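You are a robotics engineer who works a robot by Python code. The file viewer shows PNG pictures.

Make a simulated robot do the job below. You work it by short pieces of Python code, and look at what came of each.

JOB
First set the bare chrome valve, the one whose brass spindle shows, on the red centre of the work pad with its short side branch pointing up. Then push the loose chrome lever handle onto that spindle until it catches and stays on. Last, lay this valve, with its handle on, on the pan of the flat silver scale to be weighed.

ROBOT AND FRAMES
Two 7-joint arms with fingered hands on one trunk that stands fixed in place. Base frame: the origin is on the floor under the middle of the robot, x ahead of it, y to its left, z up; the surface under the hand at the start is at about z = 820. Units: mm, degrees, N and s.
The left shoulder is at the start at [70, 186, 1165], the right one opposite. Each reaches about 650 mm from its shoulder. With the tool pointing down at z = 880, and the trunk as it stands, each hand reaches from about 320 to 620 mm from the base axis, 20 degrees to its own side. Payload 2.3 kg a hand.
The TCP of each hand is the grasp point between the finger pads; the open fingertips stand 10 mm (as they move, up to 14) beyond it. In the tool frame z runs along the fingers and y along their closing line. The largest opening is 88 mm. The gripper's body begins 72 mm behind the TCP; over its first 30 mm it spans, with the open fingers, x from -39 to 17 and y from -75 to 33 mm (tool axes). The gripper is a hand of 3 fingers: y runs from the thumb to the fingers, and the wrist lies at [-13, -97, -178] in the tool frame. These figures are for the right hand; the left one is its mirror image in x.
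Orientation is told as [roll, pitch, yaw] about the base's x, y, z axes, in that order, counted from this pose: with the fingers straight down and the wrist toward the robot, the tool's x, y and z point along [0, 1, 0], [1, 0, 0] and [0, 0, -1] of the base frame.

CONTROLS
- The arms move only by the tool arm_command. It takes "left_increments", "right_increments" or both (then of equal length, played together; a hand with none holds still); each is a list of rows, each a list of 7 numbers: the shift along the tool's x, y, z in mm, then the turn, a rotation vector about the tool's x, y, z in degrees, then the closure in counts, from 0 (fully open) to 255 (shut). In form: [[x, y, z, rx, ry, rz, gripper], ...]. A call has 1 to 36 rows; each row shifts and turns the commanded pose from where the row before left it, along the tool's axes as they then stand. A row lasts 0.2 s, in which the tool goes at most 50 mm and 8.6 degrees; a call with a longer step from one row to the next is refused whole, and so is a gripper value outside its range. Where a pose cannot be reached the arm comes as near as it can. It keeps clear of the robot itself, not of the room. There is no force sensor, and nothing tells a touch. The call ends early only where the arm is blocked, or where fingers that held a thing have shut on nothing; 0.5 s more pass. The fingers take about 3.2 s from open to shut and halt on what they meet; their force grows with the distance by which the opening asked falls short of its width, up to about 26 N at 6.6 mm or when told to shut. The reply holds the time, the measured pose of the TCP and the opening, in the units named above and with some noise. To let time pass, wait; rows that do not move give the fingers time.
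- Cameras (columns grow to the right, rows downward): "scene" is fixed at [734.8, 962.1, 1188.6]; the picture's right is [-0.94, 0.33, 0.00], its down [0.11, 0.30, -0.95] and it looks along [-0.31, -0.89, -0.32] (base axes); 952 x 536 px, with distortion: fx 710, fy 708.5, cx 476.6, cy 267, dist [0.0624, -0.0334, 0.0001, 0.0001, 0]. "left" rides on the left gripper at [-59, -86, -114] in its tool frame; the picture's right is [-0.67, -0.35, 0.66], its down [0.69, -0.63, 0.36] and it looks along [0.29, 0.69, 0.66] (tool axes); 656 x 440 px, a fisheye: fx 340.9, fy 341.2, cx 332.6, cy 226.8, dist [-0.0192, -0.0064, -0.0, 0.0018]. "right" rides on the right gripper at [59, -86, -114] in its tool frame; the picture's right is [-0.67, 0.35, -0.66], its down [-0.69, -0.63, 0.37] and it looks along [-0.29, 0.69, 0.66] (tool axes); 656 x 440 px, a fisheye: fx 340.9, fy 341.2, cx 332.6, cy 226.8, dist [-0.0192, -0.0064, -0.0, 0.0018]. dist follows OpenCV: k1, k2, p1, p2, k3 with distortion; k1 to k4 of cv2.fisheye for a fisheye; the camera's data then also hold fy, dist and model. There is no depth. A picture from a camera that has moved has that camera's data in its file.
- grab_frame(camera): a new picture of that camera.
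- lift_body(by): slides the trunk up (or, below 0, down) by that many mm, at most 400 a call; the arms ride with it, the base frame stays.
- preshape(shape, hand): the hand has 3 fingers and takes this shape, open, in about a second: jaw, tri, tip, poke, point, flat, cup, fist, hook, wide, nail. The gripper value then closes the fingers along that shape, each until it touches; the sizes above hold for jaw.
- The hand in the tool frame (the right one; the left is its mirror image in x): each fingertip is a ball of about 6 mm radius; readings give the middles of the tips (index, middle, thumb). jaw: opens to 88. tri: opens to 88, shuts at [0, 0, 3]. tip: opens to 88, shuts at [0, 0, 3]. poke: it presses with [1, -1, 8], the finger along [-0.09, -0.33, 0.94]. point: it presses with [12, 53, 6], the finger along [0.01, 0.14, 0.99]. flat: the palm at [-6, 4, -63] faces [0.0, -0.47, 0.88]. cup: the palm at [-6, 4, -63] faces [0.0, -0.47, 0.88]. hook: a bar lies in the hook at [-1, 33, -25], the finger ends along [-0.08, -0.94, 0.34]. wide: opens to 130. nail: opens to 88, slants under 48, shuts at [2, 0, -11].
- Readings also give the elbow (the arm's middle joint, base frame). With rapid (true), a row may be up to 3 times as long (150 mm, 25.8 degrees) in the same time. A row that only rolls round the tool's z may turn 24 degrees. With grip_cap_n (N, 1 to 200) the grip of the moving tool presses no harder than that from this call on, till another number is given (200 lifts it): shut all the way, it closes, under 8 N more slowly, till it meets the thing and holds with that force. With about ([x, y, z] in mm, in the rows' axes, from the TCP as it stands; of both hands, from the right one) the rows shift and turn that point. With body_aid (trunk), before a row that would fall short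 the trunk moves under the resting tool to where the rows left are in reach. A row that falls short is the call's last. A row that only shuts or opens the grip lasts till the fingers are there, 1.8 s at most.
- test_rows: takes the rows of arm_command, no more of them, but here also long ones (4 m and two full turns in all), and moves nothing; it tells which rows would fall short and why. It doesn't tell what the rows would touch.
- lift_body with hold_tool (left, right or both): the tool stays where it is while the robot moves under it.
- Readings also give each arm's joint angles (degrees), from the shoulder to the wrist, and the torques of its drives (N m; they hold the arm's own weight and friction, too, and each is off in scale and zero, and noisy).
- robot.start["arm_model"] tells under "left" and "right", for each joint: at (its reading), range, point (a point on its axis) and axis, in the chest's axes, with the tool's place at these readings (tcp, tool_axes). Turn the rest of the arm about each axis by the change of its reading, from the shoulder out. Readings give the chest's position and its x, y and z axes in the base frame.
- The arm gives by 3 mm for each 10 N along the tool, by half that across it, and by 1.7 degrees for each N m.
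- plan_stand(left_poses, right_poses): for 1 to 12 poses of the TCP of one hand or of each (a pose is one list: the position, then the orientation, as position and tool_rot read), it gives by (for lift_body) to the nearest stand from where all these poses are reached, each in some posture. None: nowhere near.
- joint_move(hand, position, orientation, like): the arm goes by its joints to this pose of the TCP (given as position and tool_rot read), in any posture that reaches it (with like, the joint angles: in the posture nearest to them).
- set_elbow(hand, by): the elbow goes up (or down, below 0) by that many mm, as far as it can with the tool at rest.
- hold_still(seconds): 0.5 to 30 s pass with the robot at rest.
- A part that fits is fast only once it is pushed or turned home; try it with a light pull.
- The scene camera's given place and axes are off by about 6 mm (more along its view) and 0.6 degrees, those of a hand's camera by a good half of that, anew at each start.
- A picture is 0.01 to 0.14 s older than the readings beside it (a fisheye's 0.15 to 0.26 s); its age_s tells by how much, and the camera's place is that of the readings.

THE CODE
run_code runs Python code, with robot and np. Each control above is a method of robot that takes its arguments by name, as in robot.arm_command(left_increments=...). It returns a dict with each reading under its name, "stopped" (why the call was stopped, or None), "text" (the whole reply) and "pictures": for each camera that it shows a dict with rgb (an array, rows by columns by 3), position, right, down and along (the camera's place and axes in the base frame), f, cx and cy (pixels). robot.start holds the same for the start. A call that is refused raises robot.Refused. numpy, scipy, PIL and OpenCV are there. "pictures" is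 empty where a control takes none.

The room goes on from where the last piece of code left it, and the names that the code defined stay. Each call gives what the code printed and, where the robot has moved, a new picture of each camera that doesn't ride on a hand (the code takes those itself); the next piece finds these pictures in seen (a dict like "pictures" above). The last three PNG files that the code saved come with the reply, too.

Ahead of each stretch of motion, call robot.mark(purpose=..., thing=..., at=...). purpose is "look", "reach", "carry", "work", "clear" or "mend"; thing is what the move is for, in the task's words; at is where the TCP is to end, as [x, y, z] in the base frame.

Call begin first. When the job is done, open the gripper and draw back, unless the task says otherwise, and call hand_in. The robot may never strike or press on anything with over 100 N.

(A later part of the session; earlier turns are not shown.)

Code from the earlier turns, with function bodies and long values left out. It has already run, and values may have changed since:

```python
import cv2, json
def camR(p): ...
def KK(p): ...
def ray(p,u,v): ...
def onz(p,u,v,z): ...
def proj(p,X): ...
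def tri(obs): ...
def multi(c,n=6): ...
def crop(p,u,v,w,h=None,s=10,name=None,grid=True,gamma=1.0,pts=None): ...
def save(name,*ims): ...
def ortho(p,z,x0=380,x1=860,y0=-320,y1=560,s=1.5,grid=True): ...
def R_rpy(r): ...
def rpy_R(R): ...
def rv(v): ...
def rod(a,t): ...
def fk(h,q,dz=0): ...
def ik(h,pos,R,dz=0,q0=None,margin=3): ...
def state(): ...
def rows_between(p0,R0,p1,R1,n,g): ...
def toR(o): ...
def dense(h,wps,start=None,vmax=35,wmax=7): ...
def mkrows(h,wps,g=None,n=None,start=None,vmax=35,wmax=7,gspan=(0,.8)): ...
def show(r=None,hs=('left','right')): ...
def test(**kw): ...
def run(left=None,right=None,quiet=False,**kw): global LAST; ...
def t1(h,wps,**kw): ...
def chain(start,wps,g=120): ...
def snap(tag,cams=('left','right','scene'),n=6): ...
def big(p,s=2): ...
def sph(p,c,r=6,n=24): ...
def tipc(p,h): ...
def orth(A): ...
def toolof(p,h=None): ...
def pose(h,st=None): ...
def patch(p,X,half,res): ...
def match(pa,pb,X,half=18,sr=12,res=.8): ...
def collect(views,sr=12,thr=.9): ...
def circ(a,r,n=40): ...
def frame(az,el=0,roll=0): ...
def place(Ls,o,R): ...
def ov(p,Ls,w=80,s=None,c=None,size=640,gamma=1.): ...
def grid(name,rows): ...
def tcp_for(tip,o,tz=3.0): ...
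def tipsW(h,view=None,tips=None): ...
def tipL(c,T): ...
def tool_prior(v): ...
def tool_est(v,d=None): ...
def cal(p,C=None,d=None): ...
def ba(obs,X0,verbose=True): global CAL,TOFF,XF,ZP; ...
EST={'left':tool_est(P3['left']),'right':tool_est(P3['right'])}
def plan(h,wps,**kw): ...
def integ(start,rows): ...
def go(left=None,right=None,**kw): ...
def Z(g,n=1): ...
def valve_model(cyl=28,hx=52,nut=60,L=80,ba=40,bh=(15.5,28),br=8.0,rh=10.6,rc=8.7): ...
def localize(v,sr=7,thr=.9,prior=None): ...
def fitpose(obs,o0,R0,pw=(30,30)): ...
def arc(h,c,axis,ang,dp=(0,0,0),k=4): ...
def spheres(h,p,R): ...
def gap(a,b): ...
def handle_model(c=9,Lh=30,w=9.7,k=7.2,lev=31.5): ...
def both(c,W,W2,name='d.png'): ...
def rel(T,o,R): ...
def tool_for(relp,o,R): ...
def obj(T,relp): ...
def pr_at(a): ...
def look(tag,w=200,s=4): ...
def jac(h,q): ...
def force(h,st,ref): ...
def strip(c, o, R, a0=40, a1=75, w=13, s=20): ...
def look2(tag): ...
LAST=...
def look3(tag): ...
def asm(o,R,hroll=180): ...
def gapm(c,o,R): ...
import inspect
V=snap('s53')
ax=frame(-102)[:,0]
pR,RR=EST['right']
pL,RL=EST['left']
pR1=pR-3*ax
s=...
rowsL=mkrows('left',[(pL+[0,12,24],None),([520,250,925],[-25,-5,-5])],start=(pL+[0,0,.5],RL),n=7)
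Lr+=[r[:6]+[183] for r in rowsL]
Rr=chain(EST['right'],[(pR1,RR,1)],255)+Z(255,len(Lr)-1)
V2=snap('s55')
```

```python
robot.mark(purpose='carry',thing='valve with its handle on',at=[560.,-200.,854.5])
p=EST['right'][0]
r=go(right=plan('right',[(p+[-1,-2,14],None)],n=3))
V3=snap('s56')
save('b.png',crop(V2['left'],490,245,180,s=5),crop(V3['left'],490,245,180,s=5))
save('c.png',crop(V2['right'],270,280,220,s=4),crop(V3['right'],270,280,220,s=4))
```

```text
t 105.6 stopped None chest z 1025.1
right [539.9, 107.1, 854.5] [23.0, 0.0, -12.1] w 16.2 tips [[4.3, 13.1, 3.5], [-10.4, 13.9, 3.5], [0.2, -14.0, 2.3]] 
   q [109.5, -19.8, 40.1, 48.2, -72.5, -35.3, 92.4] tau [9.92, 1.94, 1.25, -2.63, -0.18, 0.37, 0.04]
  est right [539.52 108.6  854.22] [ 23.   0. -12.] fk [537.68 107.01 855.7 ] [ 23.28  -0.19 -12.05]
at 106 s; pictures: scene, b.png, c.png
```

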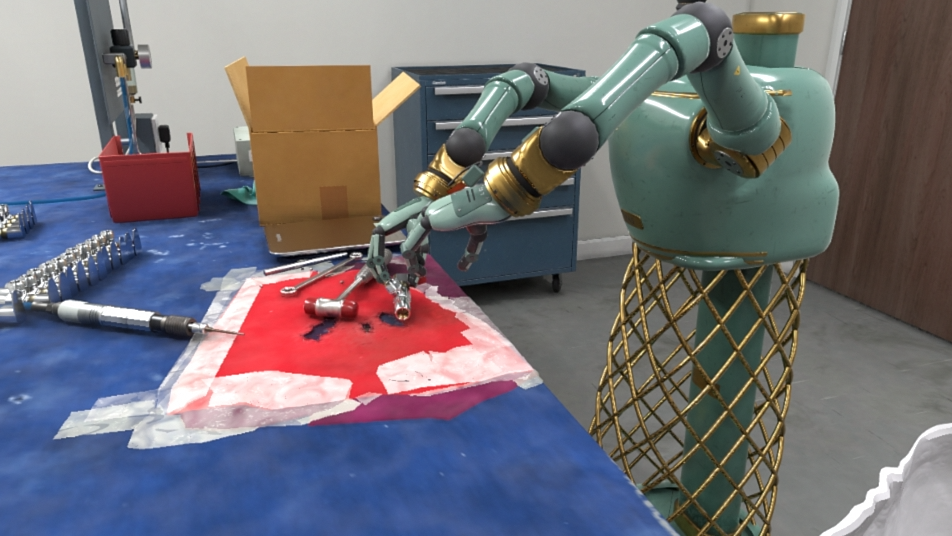

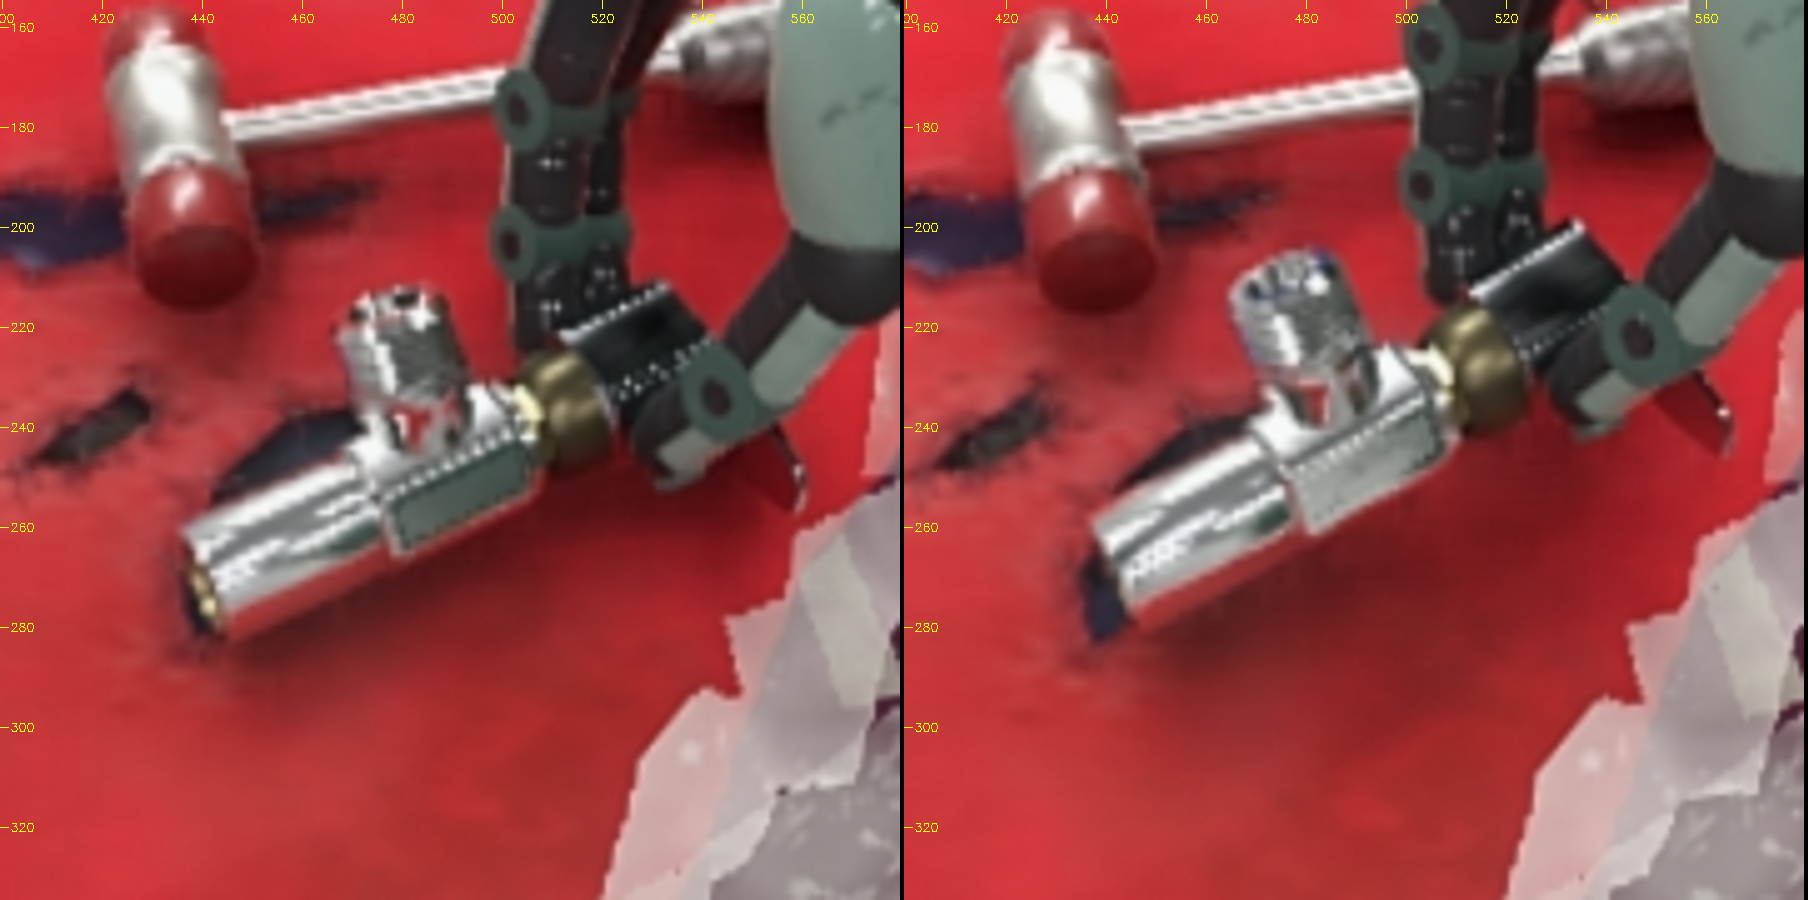

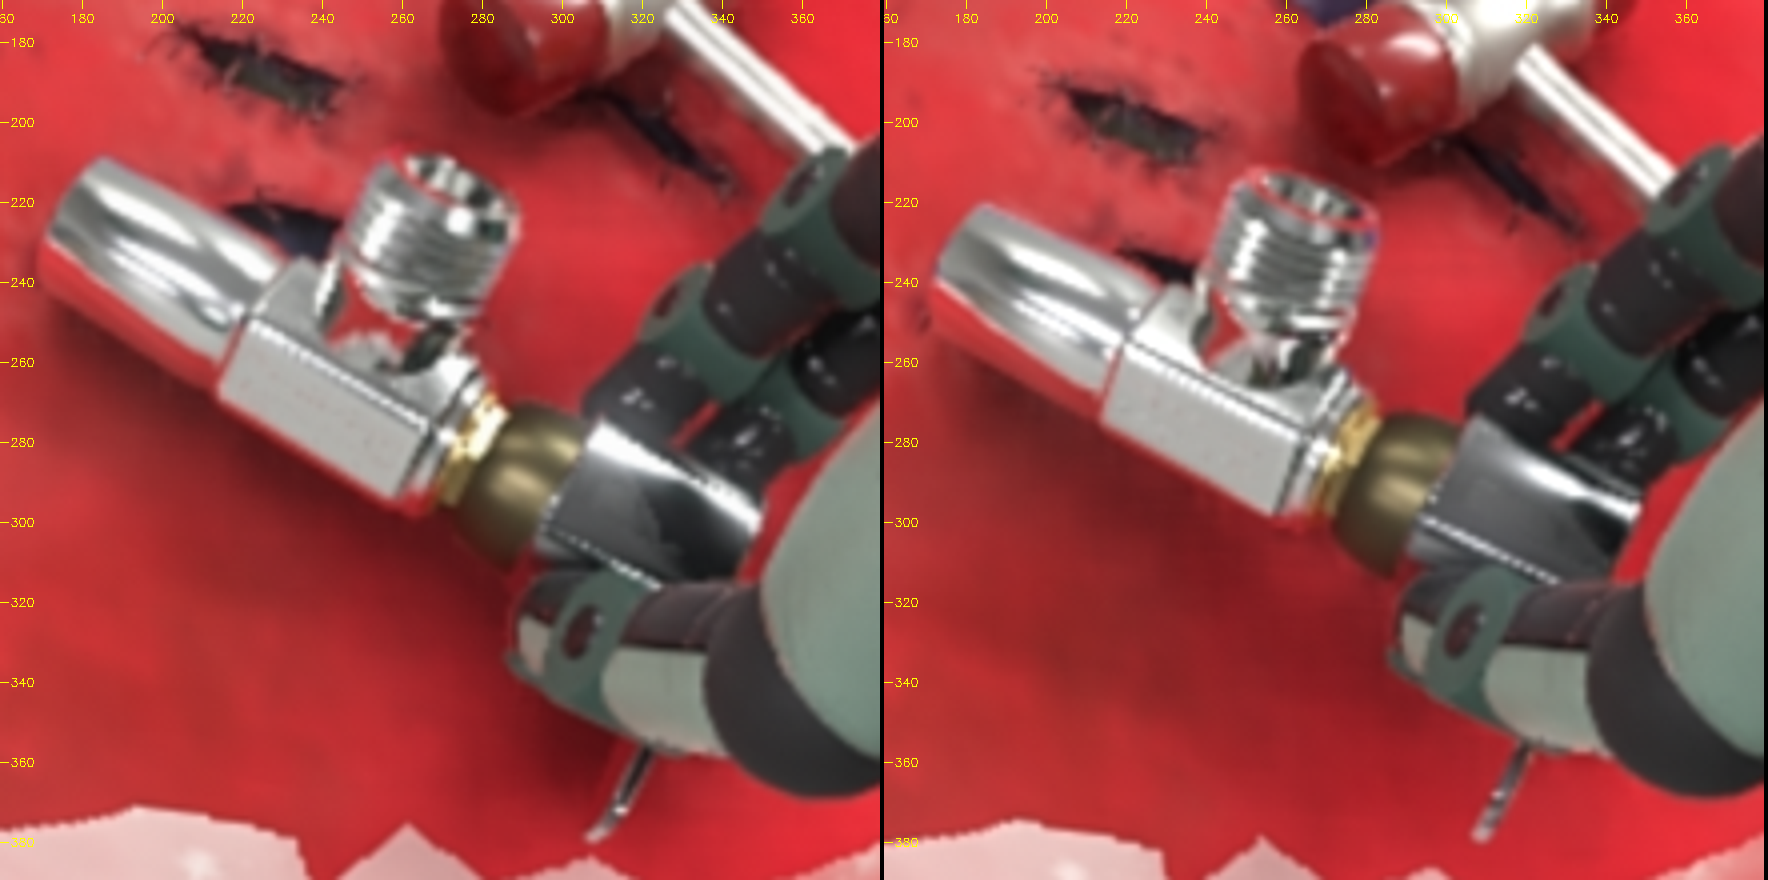

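```python
import time
time.sleep(1.5)
V4=snap('s57')
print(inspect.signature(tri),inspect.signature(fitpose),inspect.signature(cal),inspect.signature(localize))
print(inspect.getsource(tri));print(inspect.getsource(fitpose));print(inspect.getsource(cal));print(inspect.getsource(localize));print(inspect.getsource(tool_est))
save('a.png',*[crop(v['scene'],400,300,70,s=9) for v in (V2,V3,V4)])
save('b.png',*[crop(v['left'],495,245,150,s=4) for v in (V2,V3,V4)])
save('c.png',*[crop(v['right'],265,290,210,s=3) for v in (V2,V3,V4)])
```

```text
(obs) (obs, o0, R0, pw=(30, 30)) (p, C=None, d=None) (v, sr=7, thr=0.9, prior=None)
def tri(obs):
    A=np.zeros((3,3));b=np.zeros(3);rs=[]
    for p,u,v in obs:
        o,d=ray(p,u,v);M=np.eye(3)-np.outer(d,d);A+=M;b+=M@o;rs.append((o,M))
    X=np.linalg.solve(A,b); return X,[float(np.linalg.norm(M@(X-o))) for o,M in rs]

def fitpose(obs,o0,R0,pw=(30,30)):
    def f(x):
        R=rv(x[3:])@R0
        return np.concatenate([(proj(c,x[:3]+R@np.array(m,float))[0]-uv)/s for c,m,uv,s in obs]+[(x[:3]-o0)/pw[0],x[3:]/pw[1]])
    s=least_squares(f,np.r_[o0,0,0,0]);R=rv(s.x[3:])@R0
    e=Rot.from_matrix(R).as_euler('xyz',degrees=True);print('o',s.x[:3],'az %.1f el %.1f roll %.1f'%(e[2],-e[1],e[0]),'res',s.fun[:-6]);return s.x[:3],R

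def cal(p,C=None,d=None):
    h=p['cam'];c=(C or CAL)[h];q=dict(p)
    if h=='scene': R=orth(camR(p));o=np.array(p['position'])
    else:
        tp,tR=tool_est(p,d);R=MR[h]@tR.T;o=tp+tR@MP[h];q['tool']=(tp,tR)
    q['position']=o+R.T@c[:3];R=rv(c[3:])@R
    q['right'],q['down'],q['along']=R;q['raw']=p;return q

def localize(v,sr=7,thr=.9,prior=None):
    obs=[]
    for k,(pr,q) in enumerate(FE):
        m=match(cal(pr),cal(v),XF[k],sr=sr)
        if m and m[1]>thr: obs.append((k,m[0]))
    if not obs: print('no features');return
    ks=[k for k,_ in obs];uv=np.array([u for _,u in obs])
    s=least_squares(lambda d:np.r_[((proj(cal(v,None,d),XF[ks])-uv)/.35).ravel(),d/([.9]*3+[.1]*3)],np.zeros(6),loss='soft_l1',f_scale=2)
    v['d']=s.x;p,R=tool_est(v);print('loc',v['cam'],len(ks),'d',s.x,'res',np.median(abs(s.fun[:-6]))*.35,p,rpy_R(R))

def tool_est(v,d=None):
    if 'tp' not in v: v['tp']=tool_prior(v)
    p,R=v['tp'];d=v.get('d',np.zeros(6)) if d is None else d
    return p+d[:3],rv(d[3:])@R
at 106 s; pictures: a.png, b.png, c.png
```

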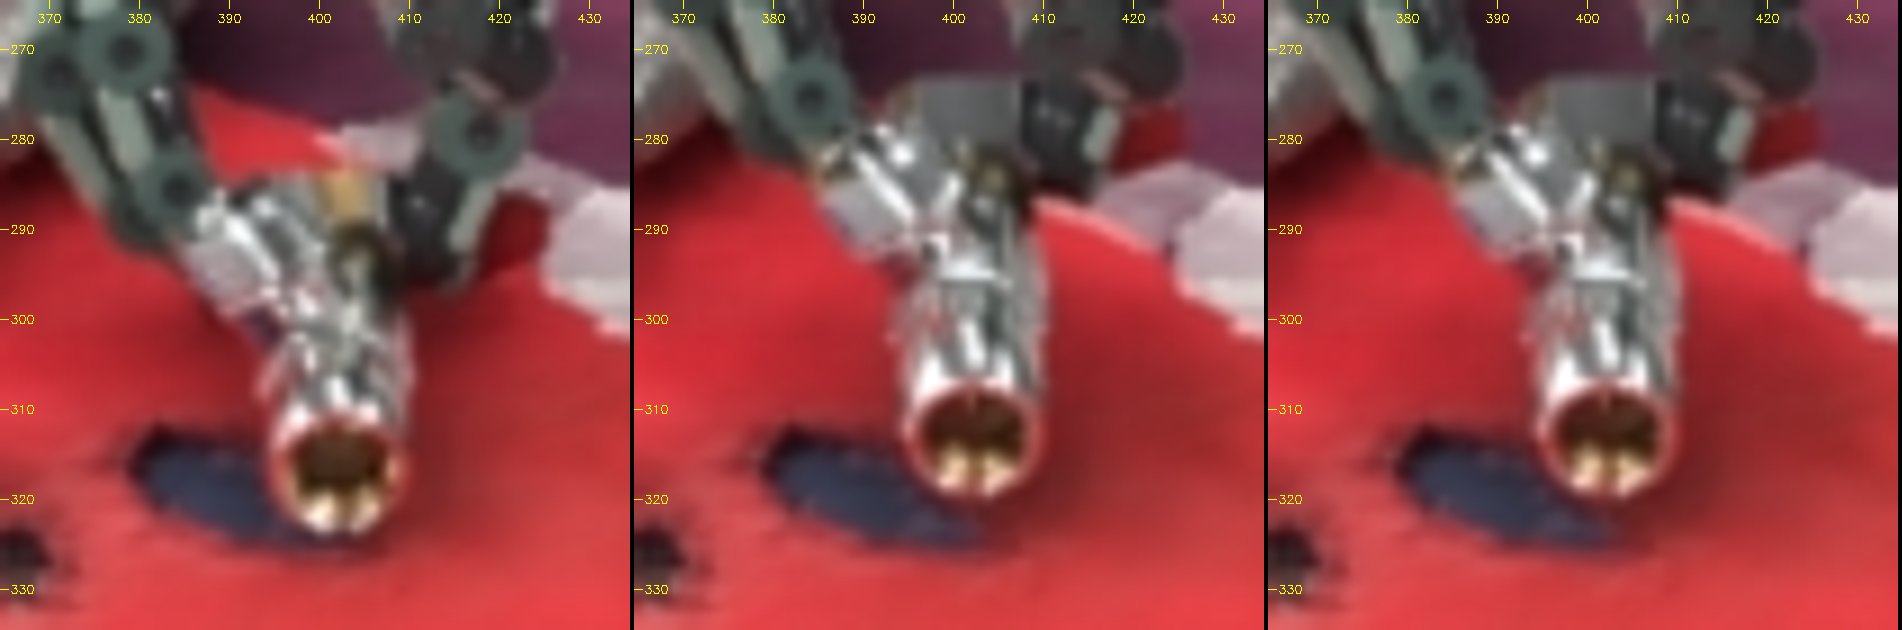

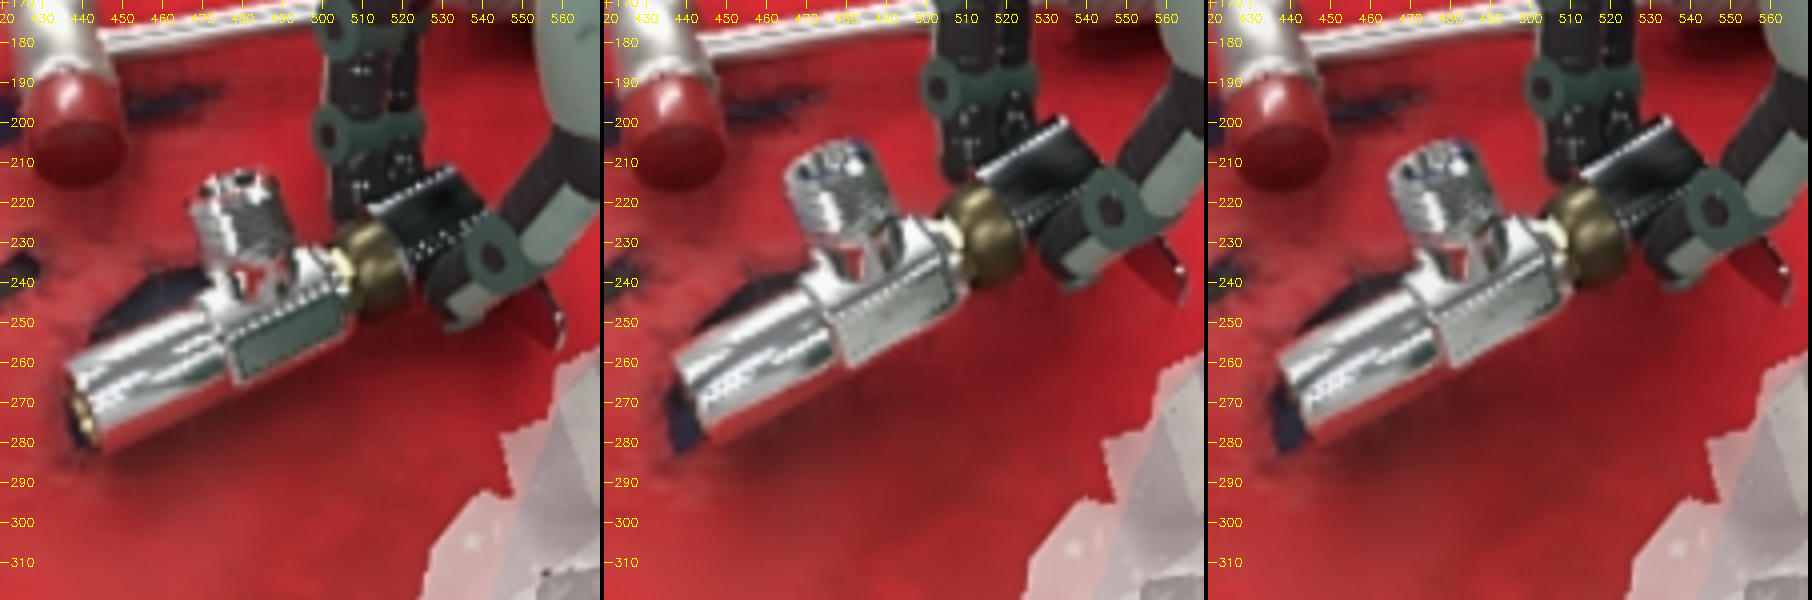

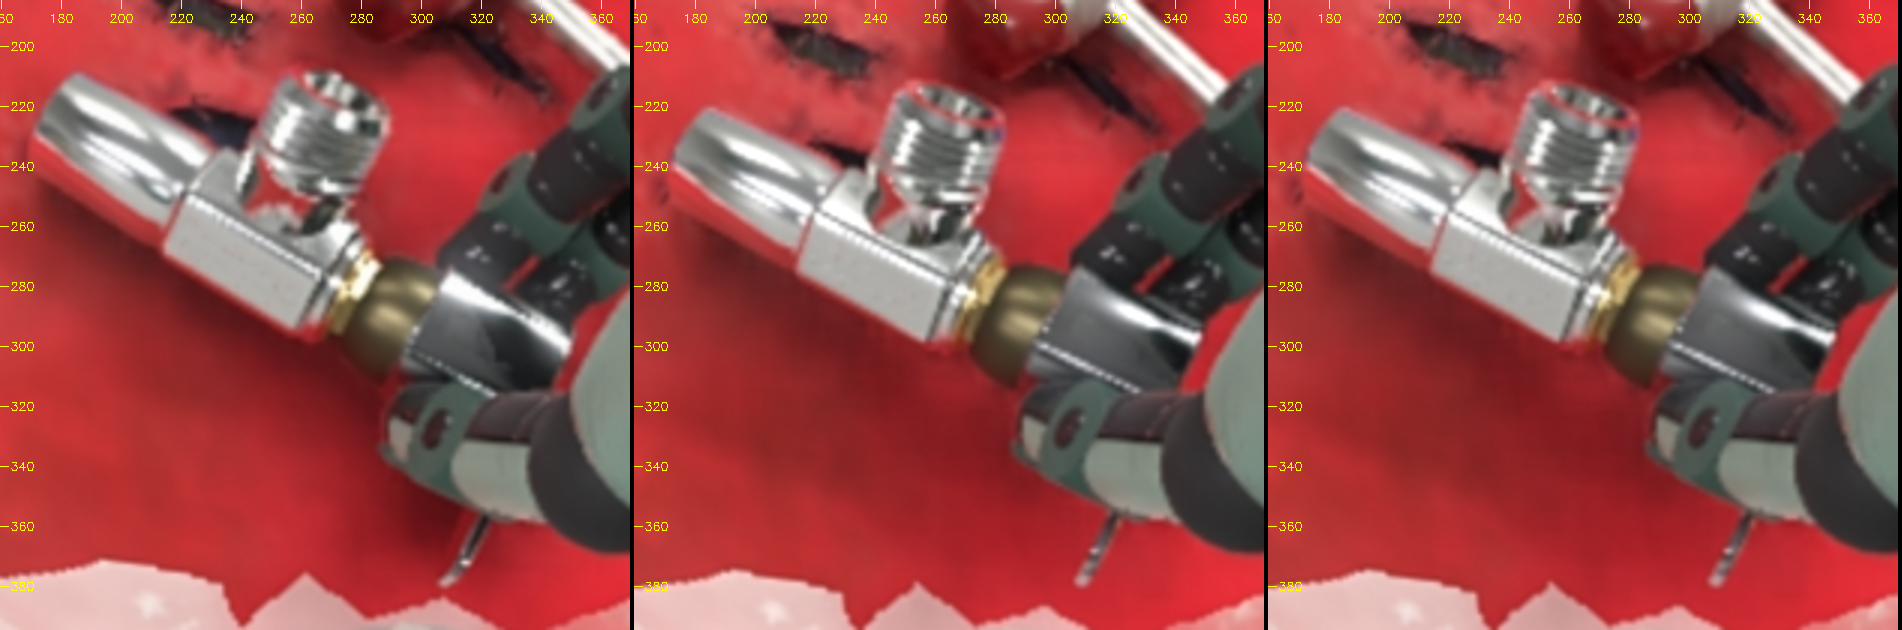

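```python
g_=robot.grab_frame(camera='right');print(g_['text'][:200])
for v in (V2,V4):
    localize(v['left']);localize(v['right'])
print(tri([(cal(V2['scene']),402,317.5),(cal(V2['left']),440,271.5),(cal(V2['right']),177,222)]))
print(tri([(cal(V4['scene']),402,313),(cal(V4['left']),441.5,269.5),(cal(V4['right']),178,232.5)]))
d=V4['right']['rgb'].astype(float)-V3['right']['rgb'];print(abs(d[220:300,170:280]).mean(),abs(d[320:400,100:200]).mean())
print(cv2.phaseCorrelate(V3['right']['rgb'][215:279,165:229,1].astype(np.float32),V4['right']['rgb'][215:279,165:229,1].astype(np.float32)))
p=EST['right'][0]
rowsC=plan('right',[([535,92,885],[25,0,-13]),([538,20,900],[28,0,-22]),([550,-130,897],[29,0,-42]),([562,-198,880],[29,0,-50]),([562,-200,868],[29,0,-50])],vmax=24)
print(len(rowsC));test(right=rowsC)
s=EST['right'];q=LAST['right_joint angles']
for r_ in rowsC:
    s=integ(s,[r_]);q,e=ik('right',s[0],s[1],-140,q);print(s[0],rpy_R(s[1]),np.round(q),round(gap(EST['left'],s)))
print(fk('right',q,-140)[2]);print(spheres('right',*s))
```

```text
taken
loc left 16 d [-0.87  0.97  0.29 -0.02  0.   -0.01] res 0.29925248362636125 [521.09 251.06 924.44] [-25.02  -5.06  -5.03]
loc right 19 d [-1.19 -0.88  0.71 -0.04 -0.04  0.07] res 0.2630525913980506 [539.52 108.88 840.81] [ 23.1   -0.07 -11.89]
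loc left 16 d [-0.19 -0.81  0.23 -0.    0.03 -0.03] res 0.3048167078767108 [521.9  249.37 924.27] [-25.01  -5.02  -5.06]
loc right 19 d [-0.98 -0.52 -0.37 -0.02 -0.03  0.09] res 0.25650428748571136 [538.46 107.37 854.06] [ 23.02  -0.05 -11.93]
(array([554.18, 183.2 , 836.47]), [0.6075466032300972, 1.1208359104534191, 0.9897047703964176])
(array([553.13, 181.13, 841.19]), [0.7350747251722038, 1.1846422940067485, 1.0470069682088847])
2.2225 2.374041666666667
((0.02696093413062428, 0.0296232490283046), 0.9995042730588466)
17
every row is in reach
right fingertips at the last pose, as now bent (base frame): [[573.0, -208.0, 866.0], [564.0, -216.0, 859.0], [552.0, -189.0, 865.0]]
[538.31 106.34 861.46] [ 23.41   0.   -12.05] [110. -19.  41.  48. -72. -36.  91.] 95
[536.07 100.29 875.37] [ 24.22   0.   -12.4 ] [114. -17.  41.  53. -72. -35.  93.] 97
[535.14  82.82 889.27] [ 25.63   0.   -13.85] [119. -13.  40.  61. -73. -32.  98.] 111
[535.97  60.69 895.52] [ 26.78   0.   -16.57] [123. -10.  37.  68. -75. -30. 105.] 130
[537.06  37.96 899.03] [ 27.61  -0.   -19.62] [127.  -8.  34.  74. -77. -27. 111.] 150
[538.27  15.   900.  ] [ 28.06   0.   -22.65] [129.  -7.  31.  78. -79. -25. 116.] 169
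[539.59  -8.   899.9 ] [ 28.32   0.   -25.68] [132.  -5.  27.  82. -81. -23. 121.] 189
[541.08 -30.98 899.67] [ 28.55   0.   -28.8 ] [133.  -4.  24.  85. -83. -22. 126.] 208
[542.75 -53.95 899.29] [ 28.73   0.   -31.94] [135.  -3.  21.  87. -86. -21. 130.] 228
[544.64 -76.9  898.78] [ 28.86   0.   -35.07] [135.  -2.  19.  89. -87. -21. 133.] 247
[546.77 -99.83 898.12] [ 28.95   0.   -38.13] [136.  -0.  16.  90. -89. -20. 135.] 267
[ 549.17 -122.72  897.3 ] [ 29.    -0.   -41.09] [136.   1.  14.  90. -90. -20. 137.] 287
[ 552.3  -145.49  895.87] [ 29.    -0.   -43.94] [136.   3.  12.  90. -90. -20. 137.] 307
[ 556.49 -167.9   892.66] [ 29.     0.   -46.75] [135.   5.  10.  89. -90. -20. 137.] 328
[ 560.76 -189.61  886.41] [ 29.   -0.  -49.3] [133.   7.   9.  87. -90. -20. 138.] 348
[ 562.   -199.18  875.63] [ 29.  -0. -50.] [131.   7.   7.  87. -95. -19. 142.] 358
[ 562. -200.  868.] [ 29.  -0. -50.] [130.   7.   7.  87. -98. -19. 146.] 360
[[  74.07 -130.01 1023.15]
 [  74.03 -183.71 1023.08]
 [ 126.12 -192.13 1067.07]
 [ 262.5  -208.99 1152.42]
 [ 325.86 -204.32 1119.82]
 [ 425.14 -188.27 1017.32]
 [ 462.76 -199.98  978.94]]
(array([[ 502.43, -137.72,  999.81],
       [ 493.11, -163.82,  983.13],
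       [ 424.83, -188.47, 1017.38],
       [ 467.19, -201.23,  973.65],
       [ 500.73, -212.25,  946.24],
       [ 542.29, -236.12,  926.8 ],
       [ 571.42, -241.7 ,  897.16],
       [ 519.58, -183.38,  907.36]]), array([22, 12, 30, 32, 28, 25, 18, 16]))
at 106 s; pictures: scene
```

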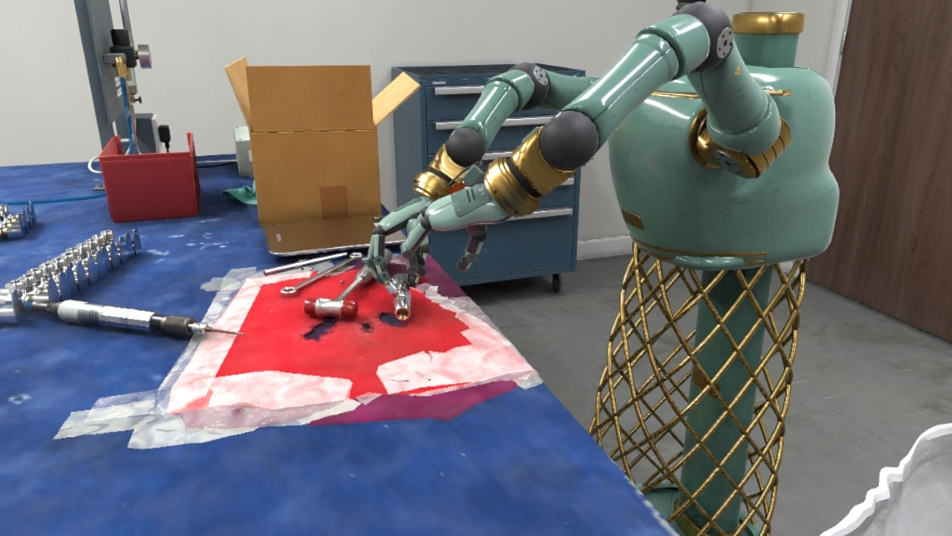

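```python
robot.mark(purpose='carry',thing='valve with its handle on',at=[562.,-200.,854.5])
rowsC=plan('right',[([535,92,885],[25,0,-13]),([538,20,900],[27,0,-22]),([550,-130,897],[27,0,-42]),([562,-197,882],[26,0,-50]),([562,-200,872],[26,0,-50])],vmax=24)
if test(right=rowsC):
    r=go(right=rowsC)
V5=snap('s59')
save('b.png',cv2.resize(V5['left']['rgb'],None,fx=1.5,fy=1.5),cv2.resize(V5['right']['rgb'],None,fx=1.5,fy=1.5))
save('c.png',crop(V4['right'],270,280,220,s=3),crop(V5['right'],270,280,220,s=3),crop(V5['scene'],330,215,130,s=5))
```

```text
every row is in reach
right fingertips at the last pose, as now bent (base frame): [[574.0, -208.0, 870.0], [564.0, -216.0, 863.0], [553.0, -189.0, 869.0]]
t 109.4 stopped None chest z 1025.9
right [560.4, -203.2, 870.1] [26.0, 0.2, -50.1] w 16.2 tips [[4.3, 13.1, 3.5], [-10.4, 13.9, 3.5], [-1.6, -15.2, 1.6]] 
   q [130.8, 9.5, 10.6, 86.5, -92.1, -23.5, 135.3] tau [11.17, -0.61, 0.62, -2.34, -0.13, -0.22, 0.0]
  est right [ 562. -200.  872.] [ 26.   0. -50.] fk [ 558.03 -201.32  872.89] [ 26.42  -0.07 -49.9 ]
at 109 s; pictures: scene, b.png, c.png
```

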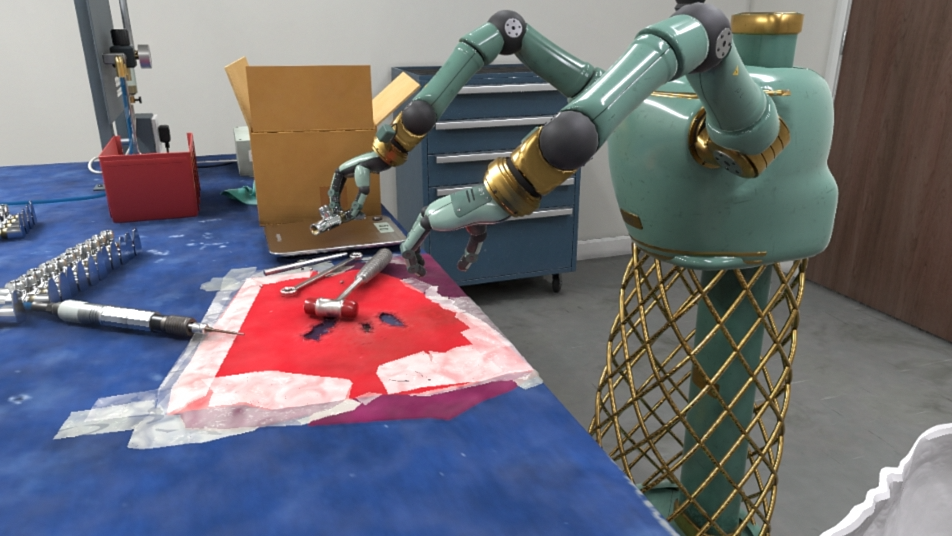

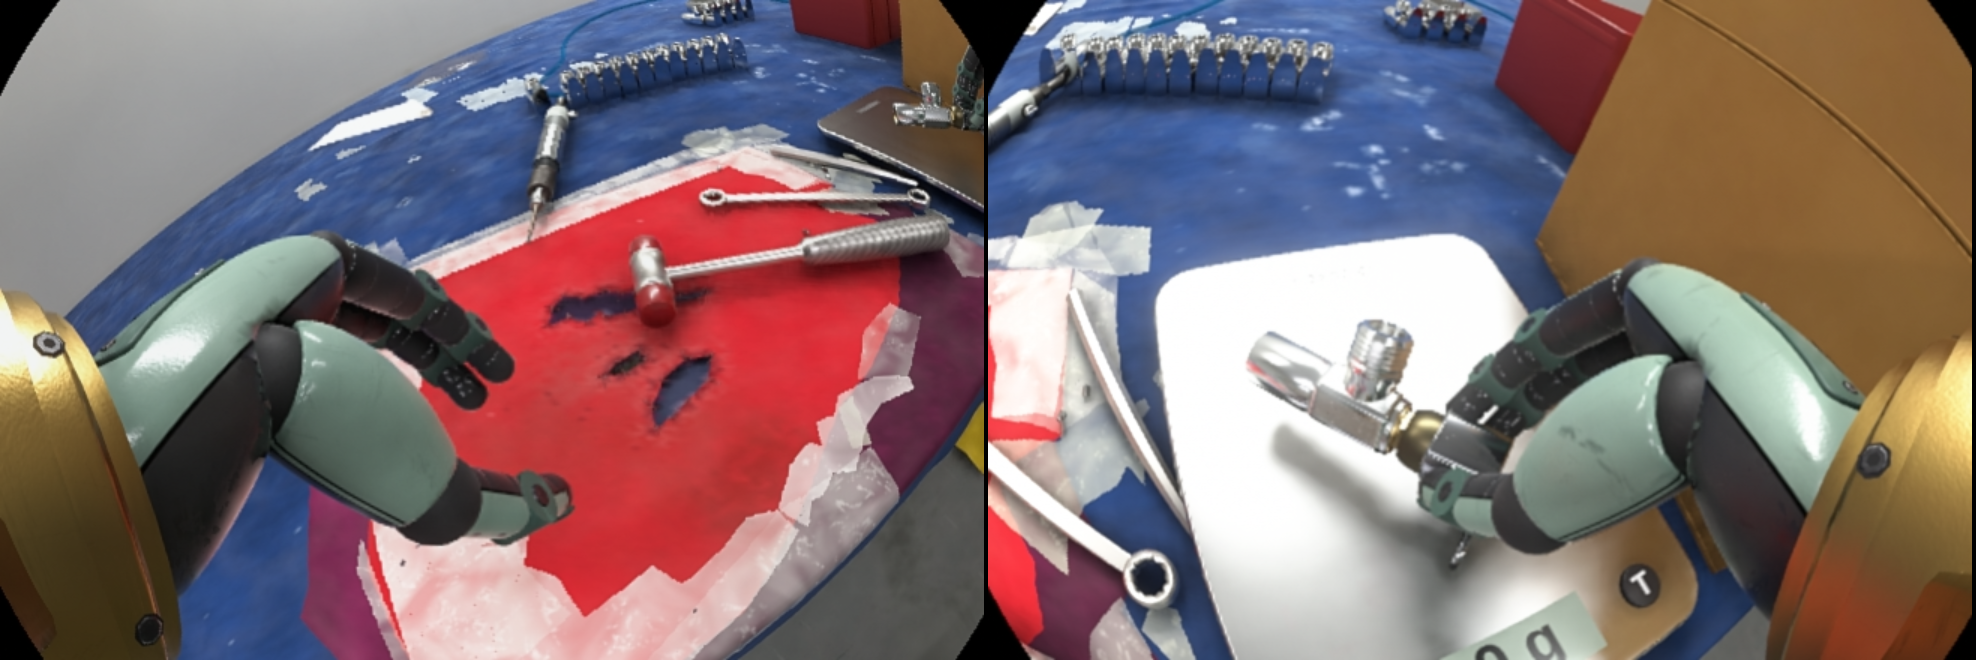

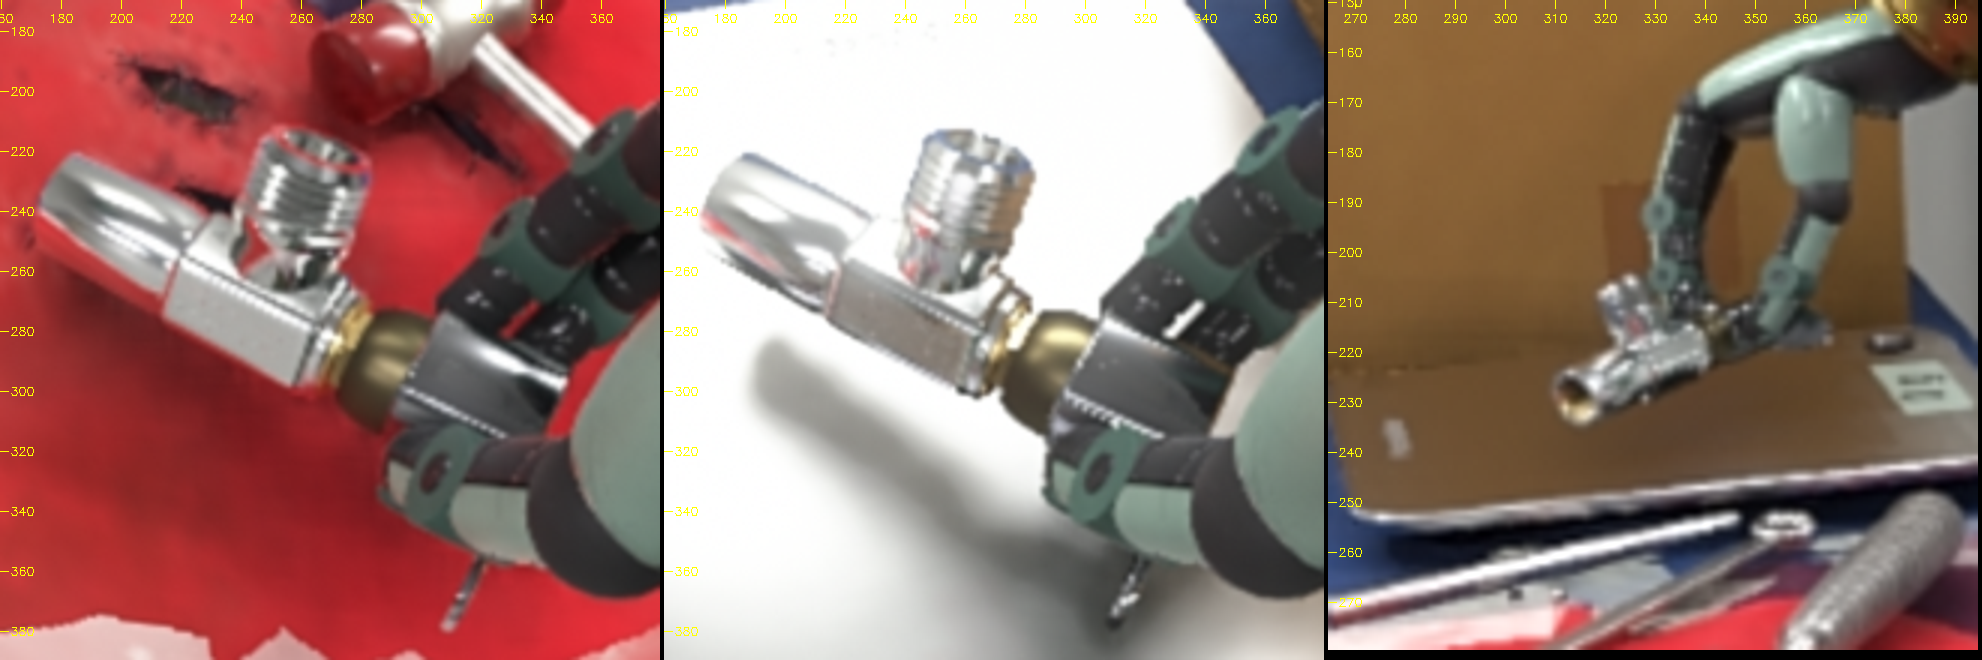

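```python
cr,cs,cl=cal(V5['right']),cal(V5['scene']),cal(V5['left'])
print(cr['tool'][0])
print('T',tri([(cr,434.3,389.5),(cs,377.3,217.3)]))
print('disp corner',tri([(cr,391,393.5),(cs,373.5,222)]))
print('inlet',tri([(cr,178,232.5),(cs,314,228.5)]))
pan=np.array([[468,-113,840.6],[687,-113,840.6],[687,-281,840.6],[468,-281,840.6],[468,-113,840.6]])
ln=[np.linspace(pan[i],pan[i+1],20) for i in range(4)]
a=cv2.resize(V5['right']['rgb'],None,fx=2,fy=2)
for l in ln: cv2.polylines(a,[((proj(cr,l)+.5)*2).astype(np.int32)],False,(0,255,0),1,cv2.LINE_AA)
save('b.png',a)
save('c.png',crop(V5['right'],400,390,120,100,s=7),crop(V5['scene'],380,225,50,s=14))
```

```text
[ 560.48 -202.73  870.48]
T (array([ 494.28, -250.36,  843.67]), [0.9815021180299035, 0.9815021180299045])
disp corner (array([ 505.75, -226.48,  842.48]), [0.6134992604027958, 0.6134992604025935])
inlet (array([ 616.41, -152.11,  862.95]), [1.1764986695560513, 1.1764986695560546])
at 109 s; pictures: b.png, c.png
```

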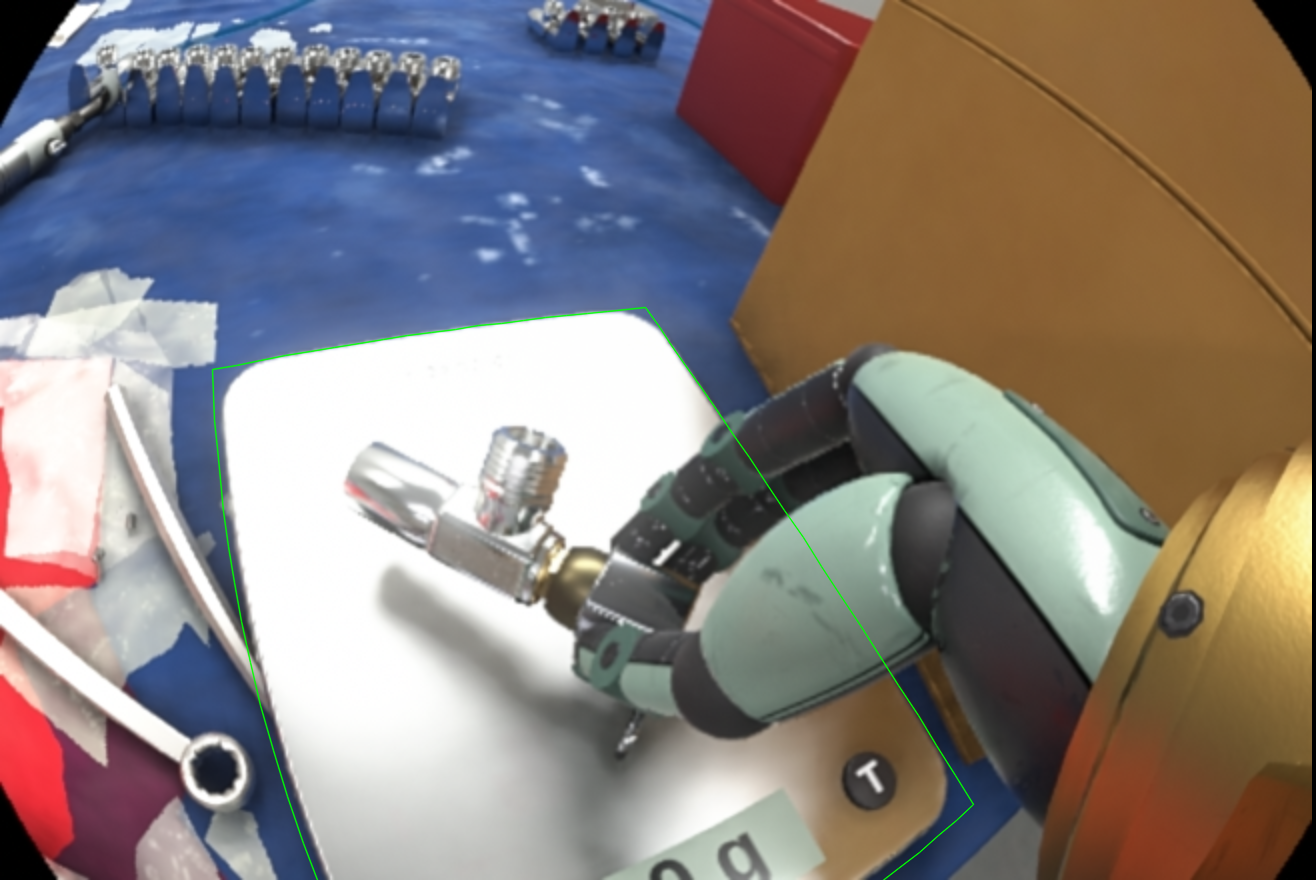

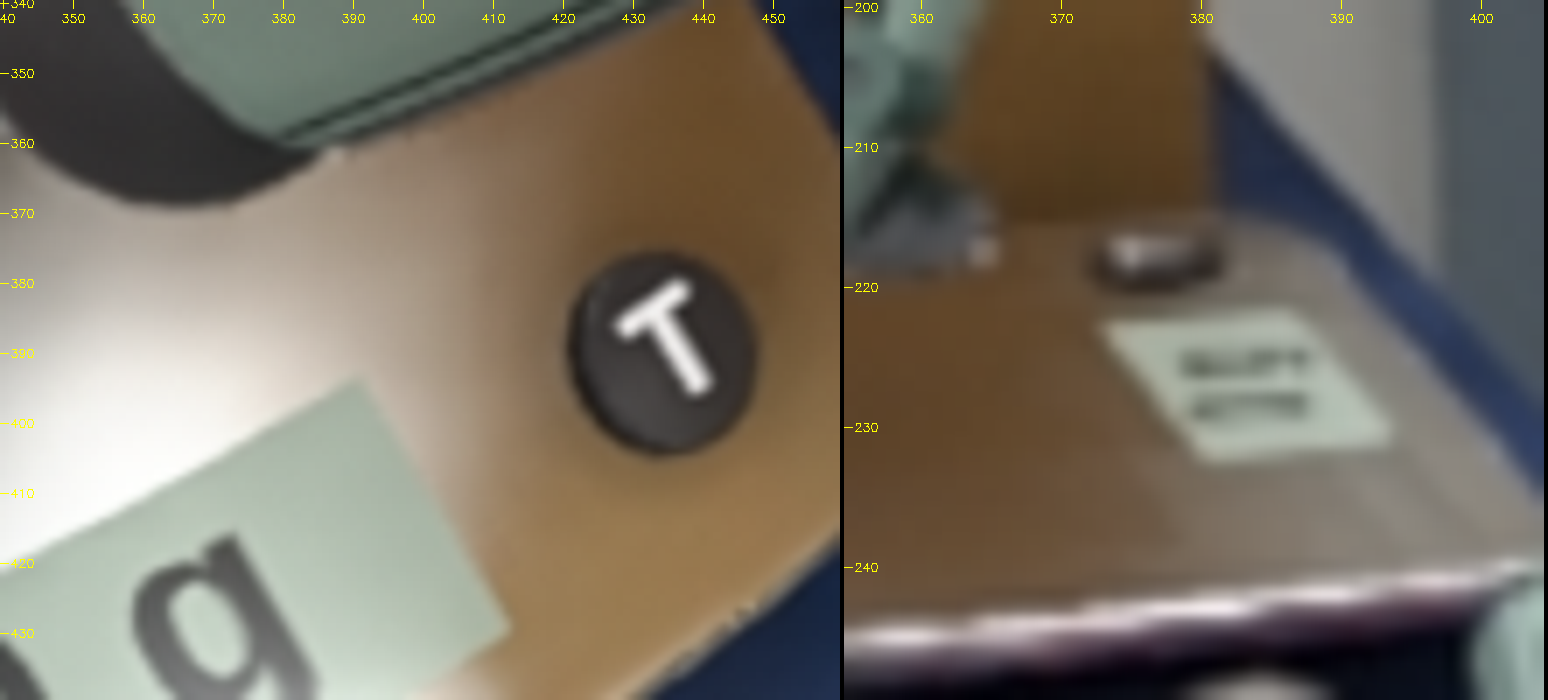

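```python
robot.mark(purpose='carry',thing='valve with its handle on',at=[562.,-207.,856.])
r=go(right=chain(EST['right'],[([562,-204,866],[26,0,-50],1),([562,-207,861],[26,0,-50],1),([562,-207,858],[26,0,-50],1),([562,-207,856],[26,0,-50],1)],255))
V6=snap('s61')
save('b.png',cv2.resize(V6['right']['rgb'],None,fx=2,fy=2))
save('c.png',crop(V5['right'],270,280,220,s=3),crop(V6['right'],270,280,220,s=3),crop(V6['scene'],350,225,100,s=6))
```

```text
t 110.4 stopped None chest z 1025.9
right [560.4, -209.1, 856.3] [26.2, 0.3, -49.9] w 16.2 tips [[4.3, 13.1, 3.5], [-10.4, 13.9, 3.5], [-1.6, -15.2, 1.6]] 
   q [128.3, 9.4, 9.0, 85.7, -96.3, -21.6, 139.7] tau [10.17, -0.49, 0.19, -2.56, -0.28, -0.14, 0.06]
  est right [ 562. -207.  856.] [ 26.   0. -50.] fk [ 559.3  -207.68  857.93] [ 26.35   0.02 -49.92]
at 110 s; pictures: scene, b.png, c.png
```

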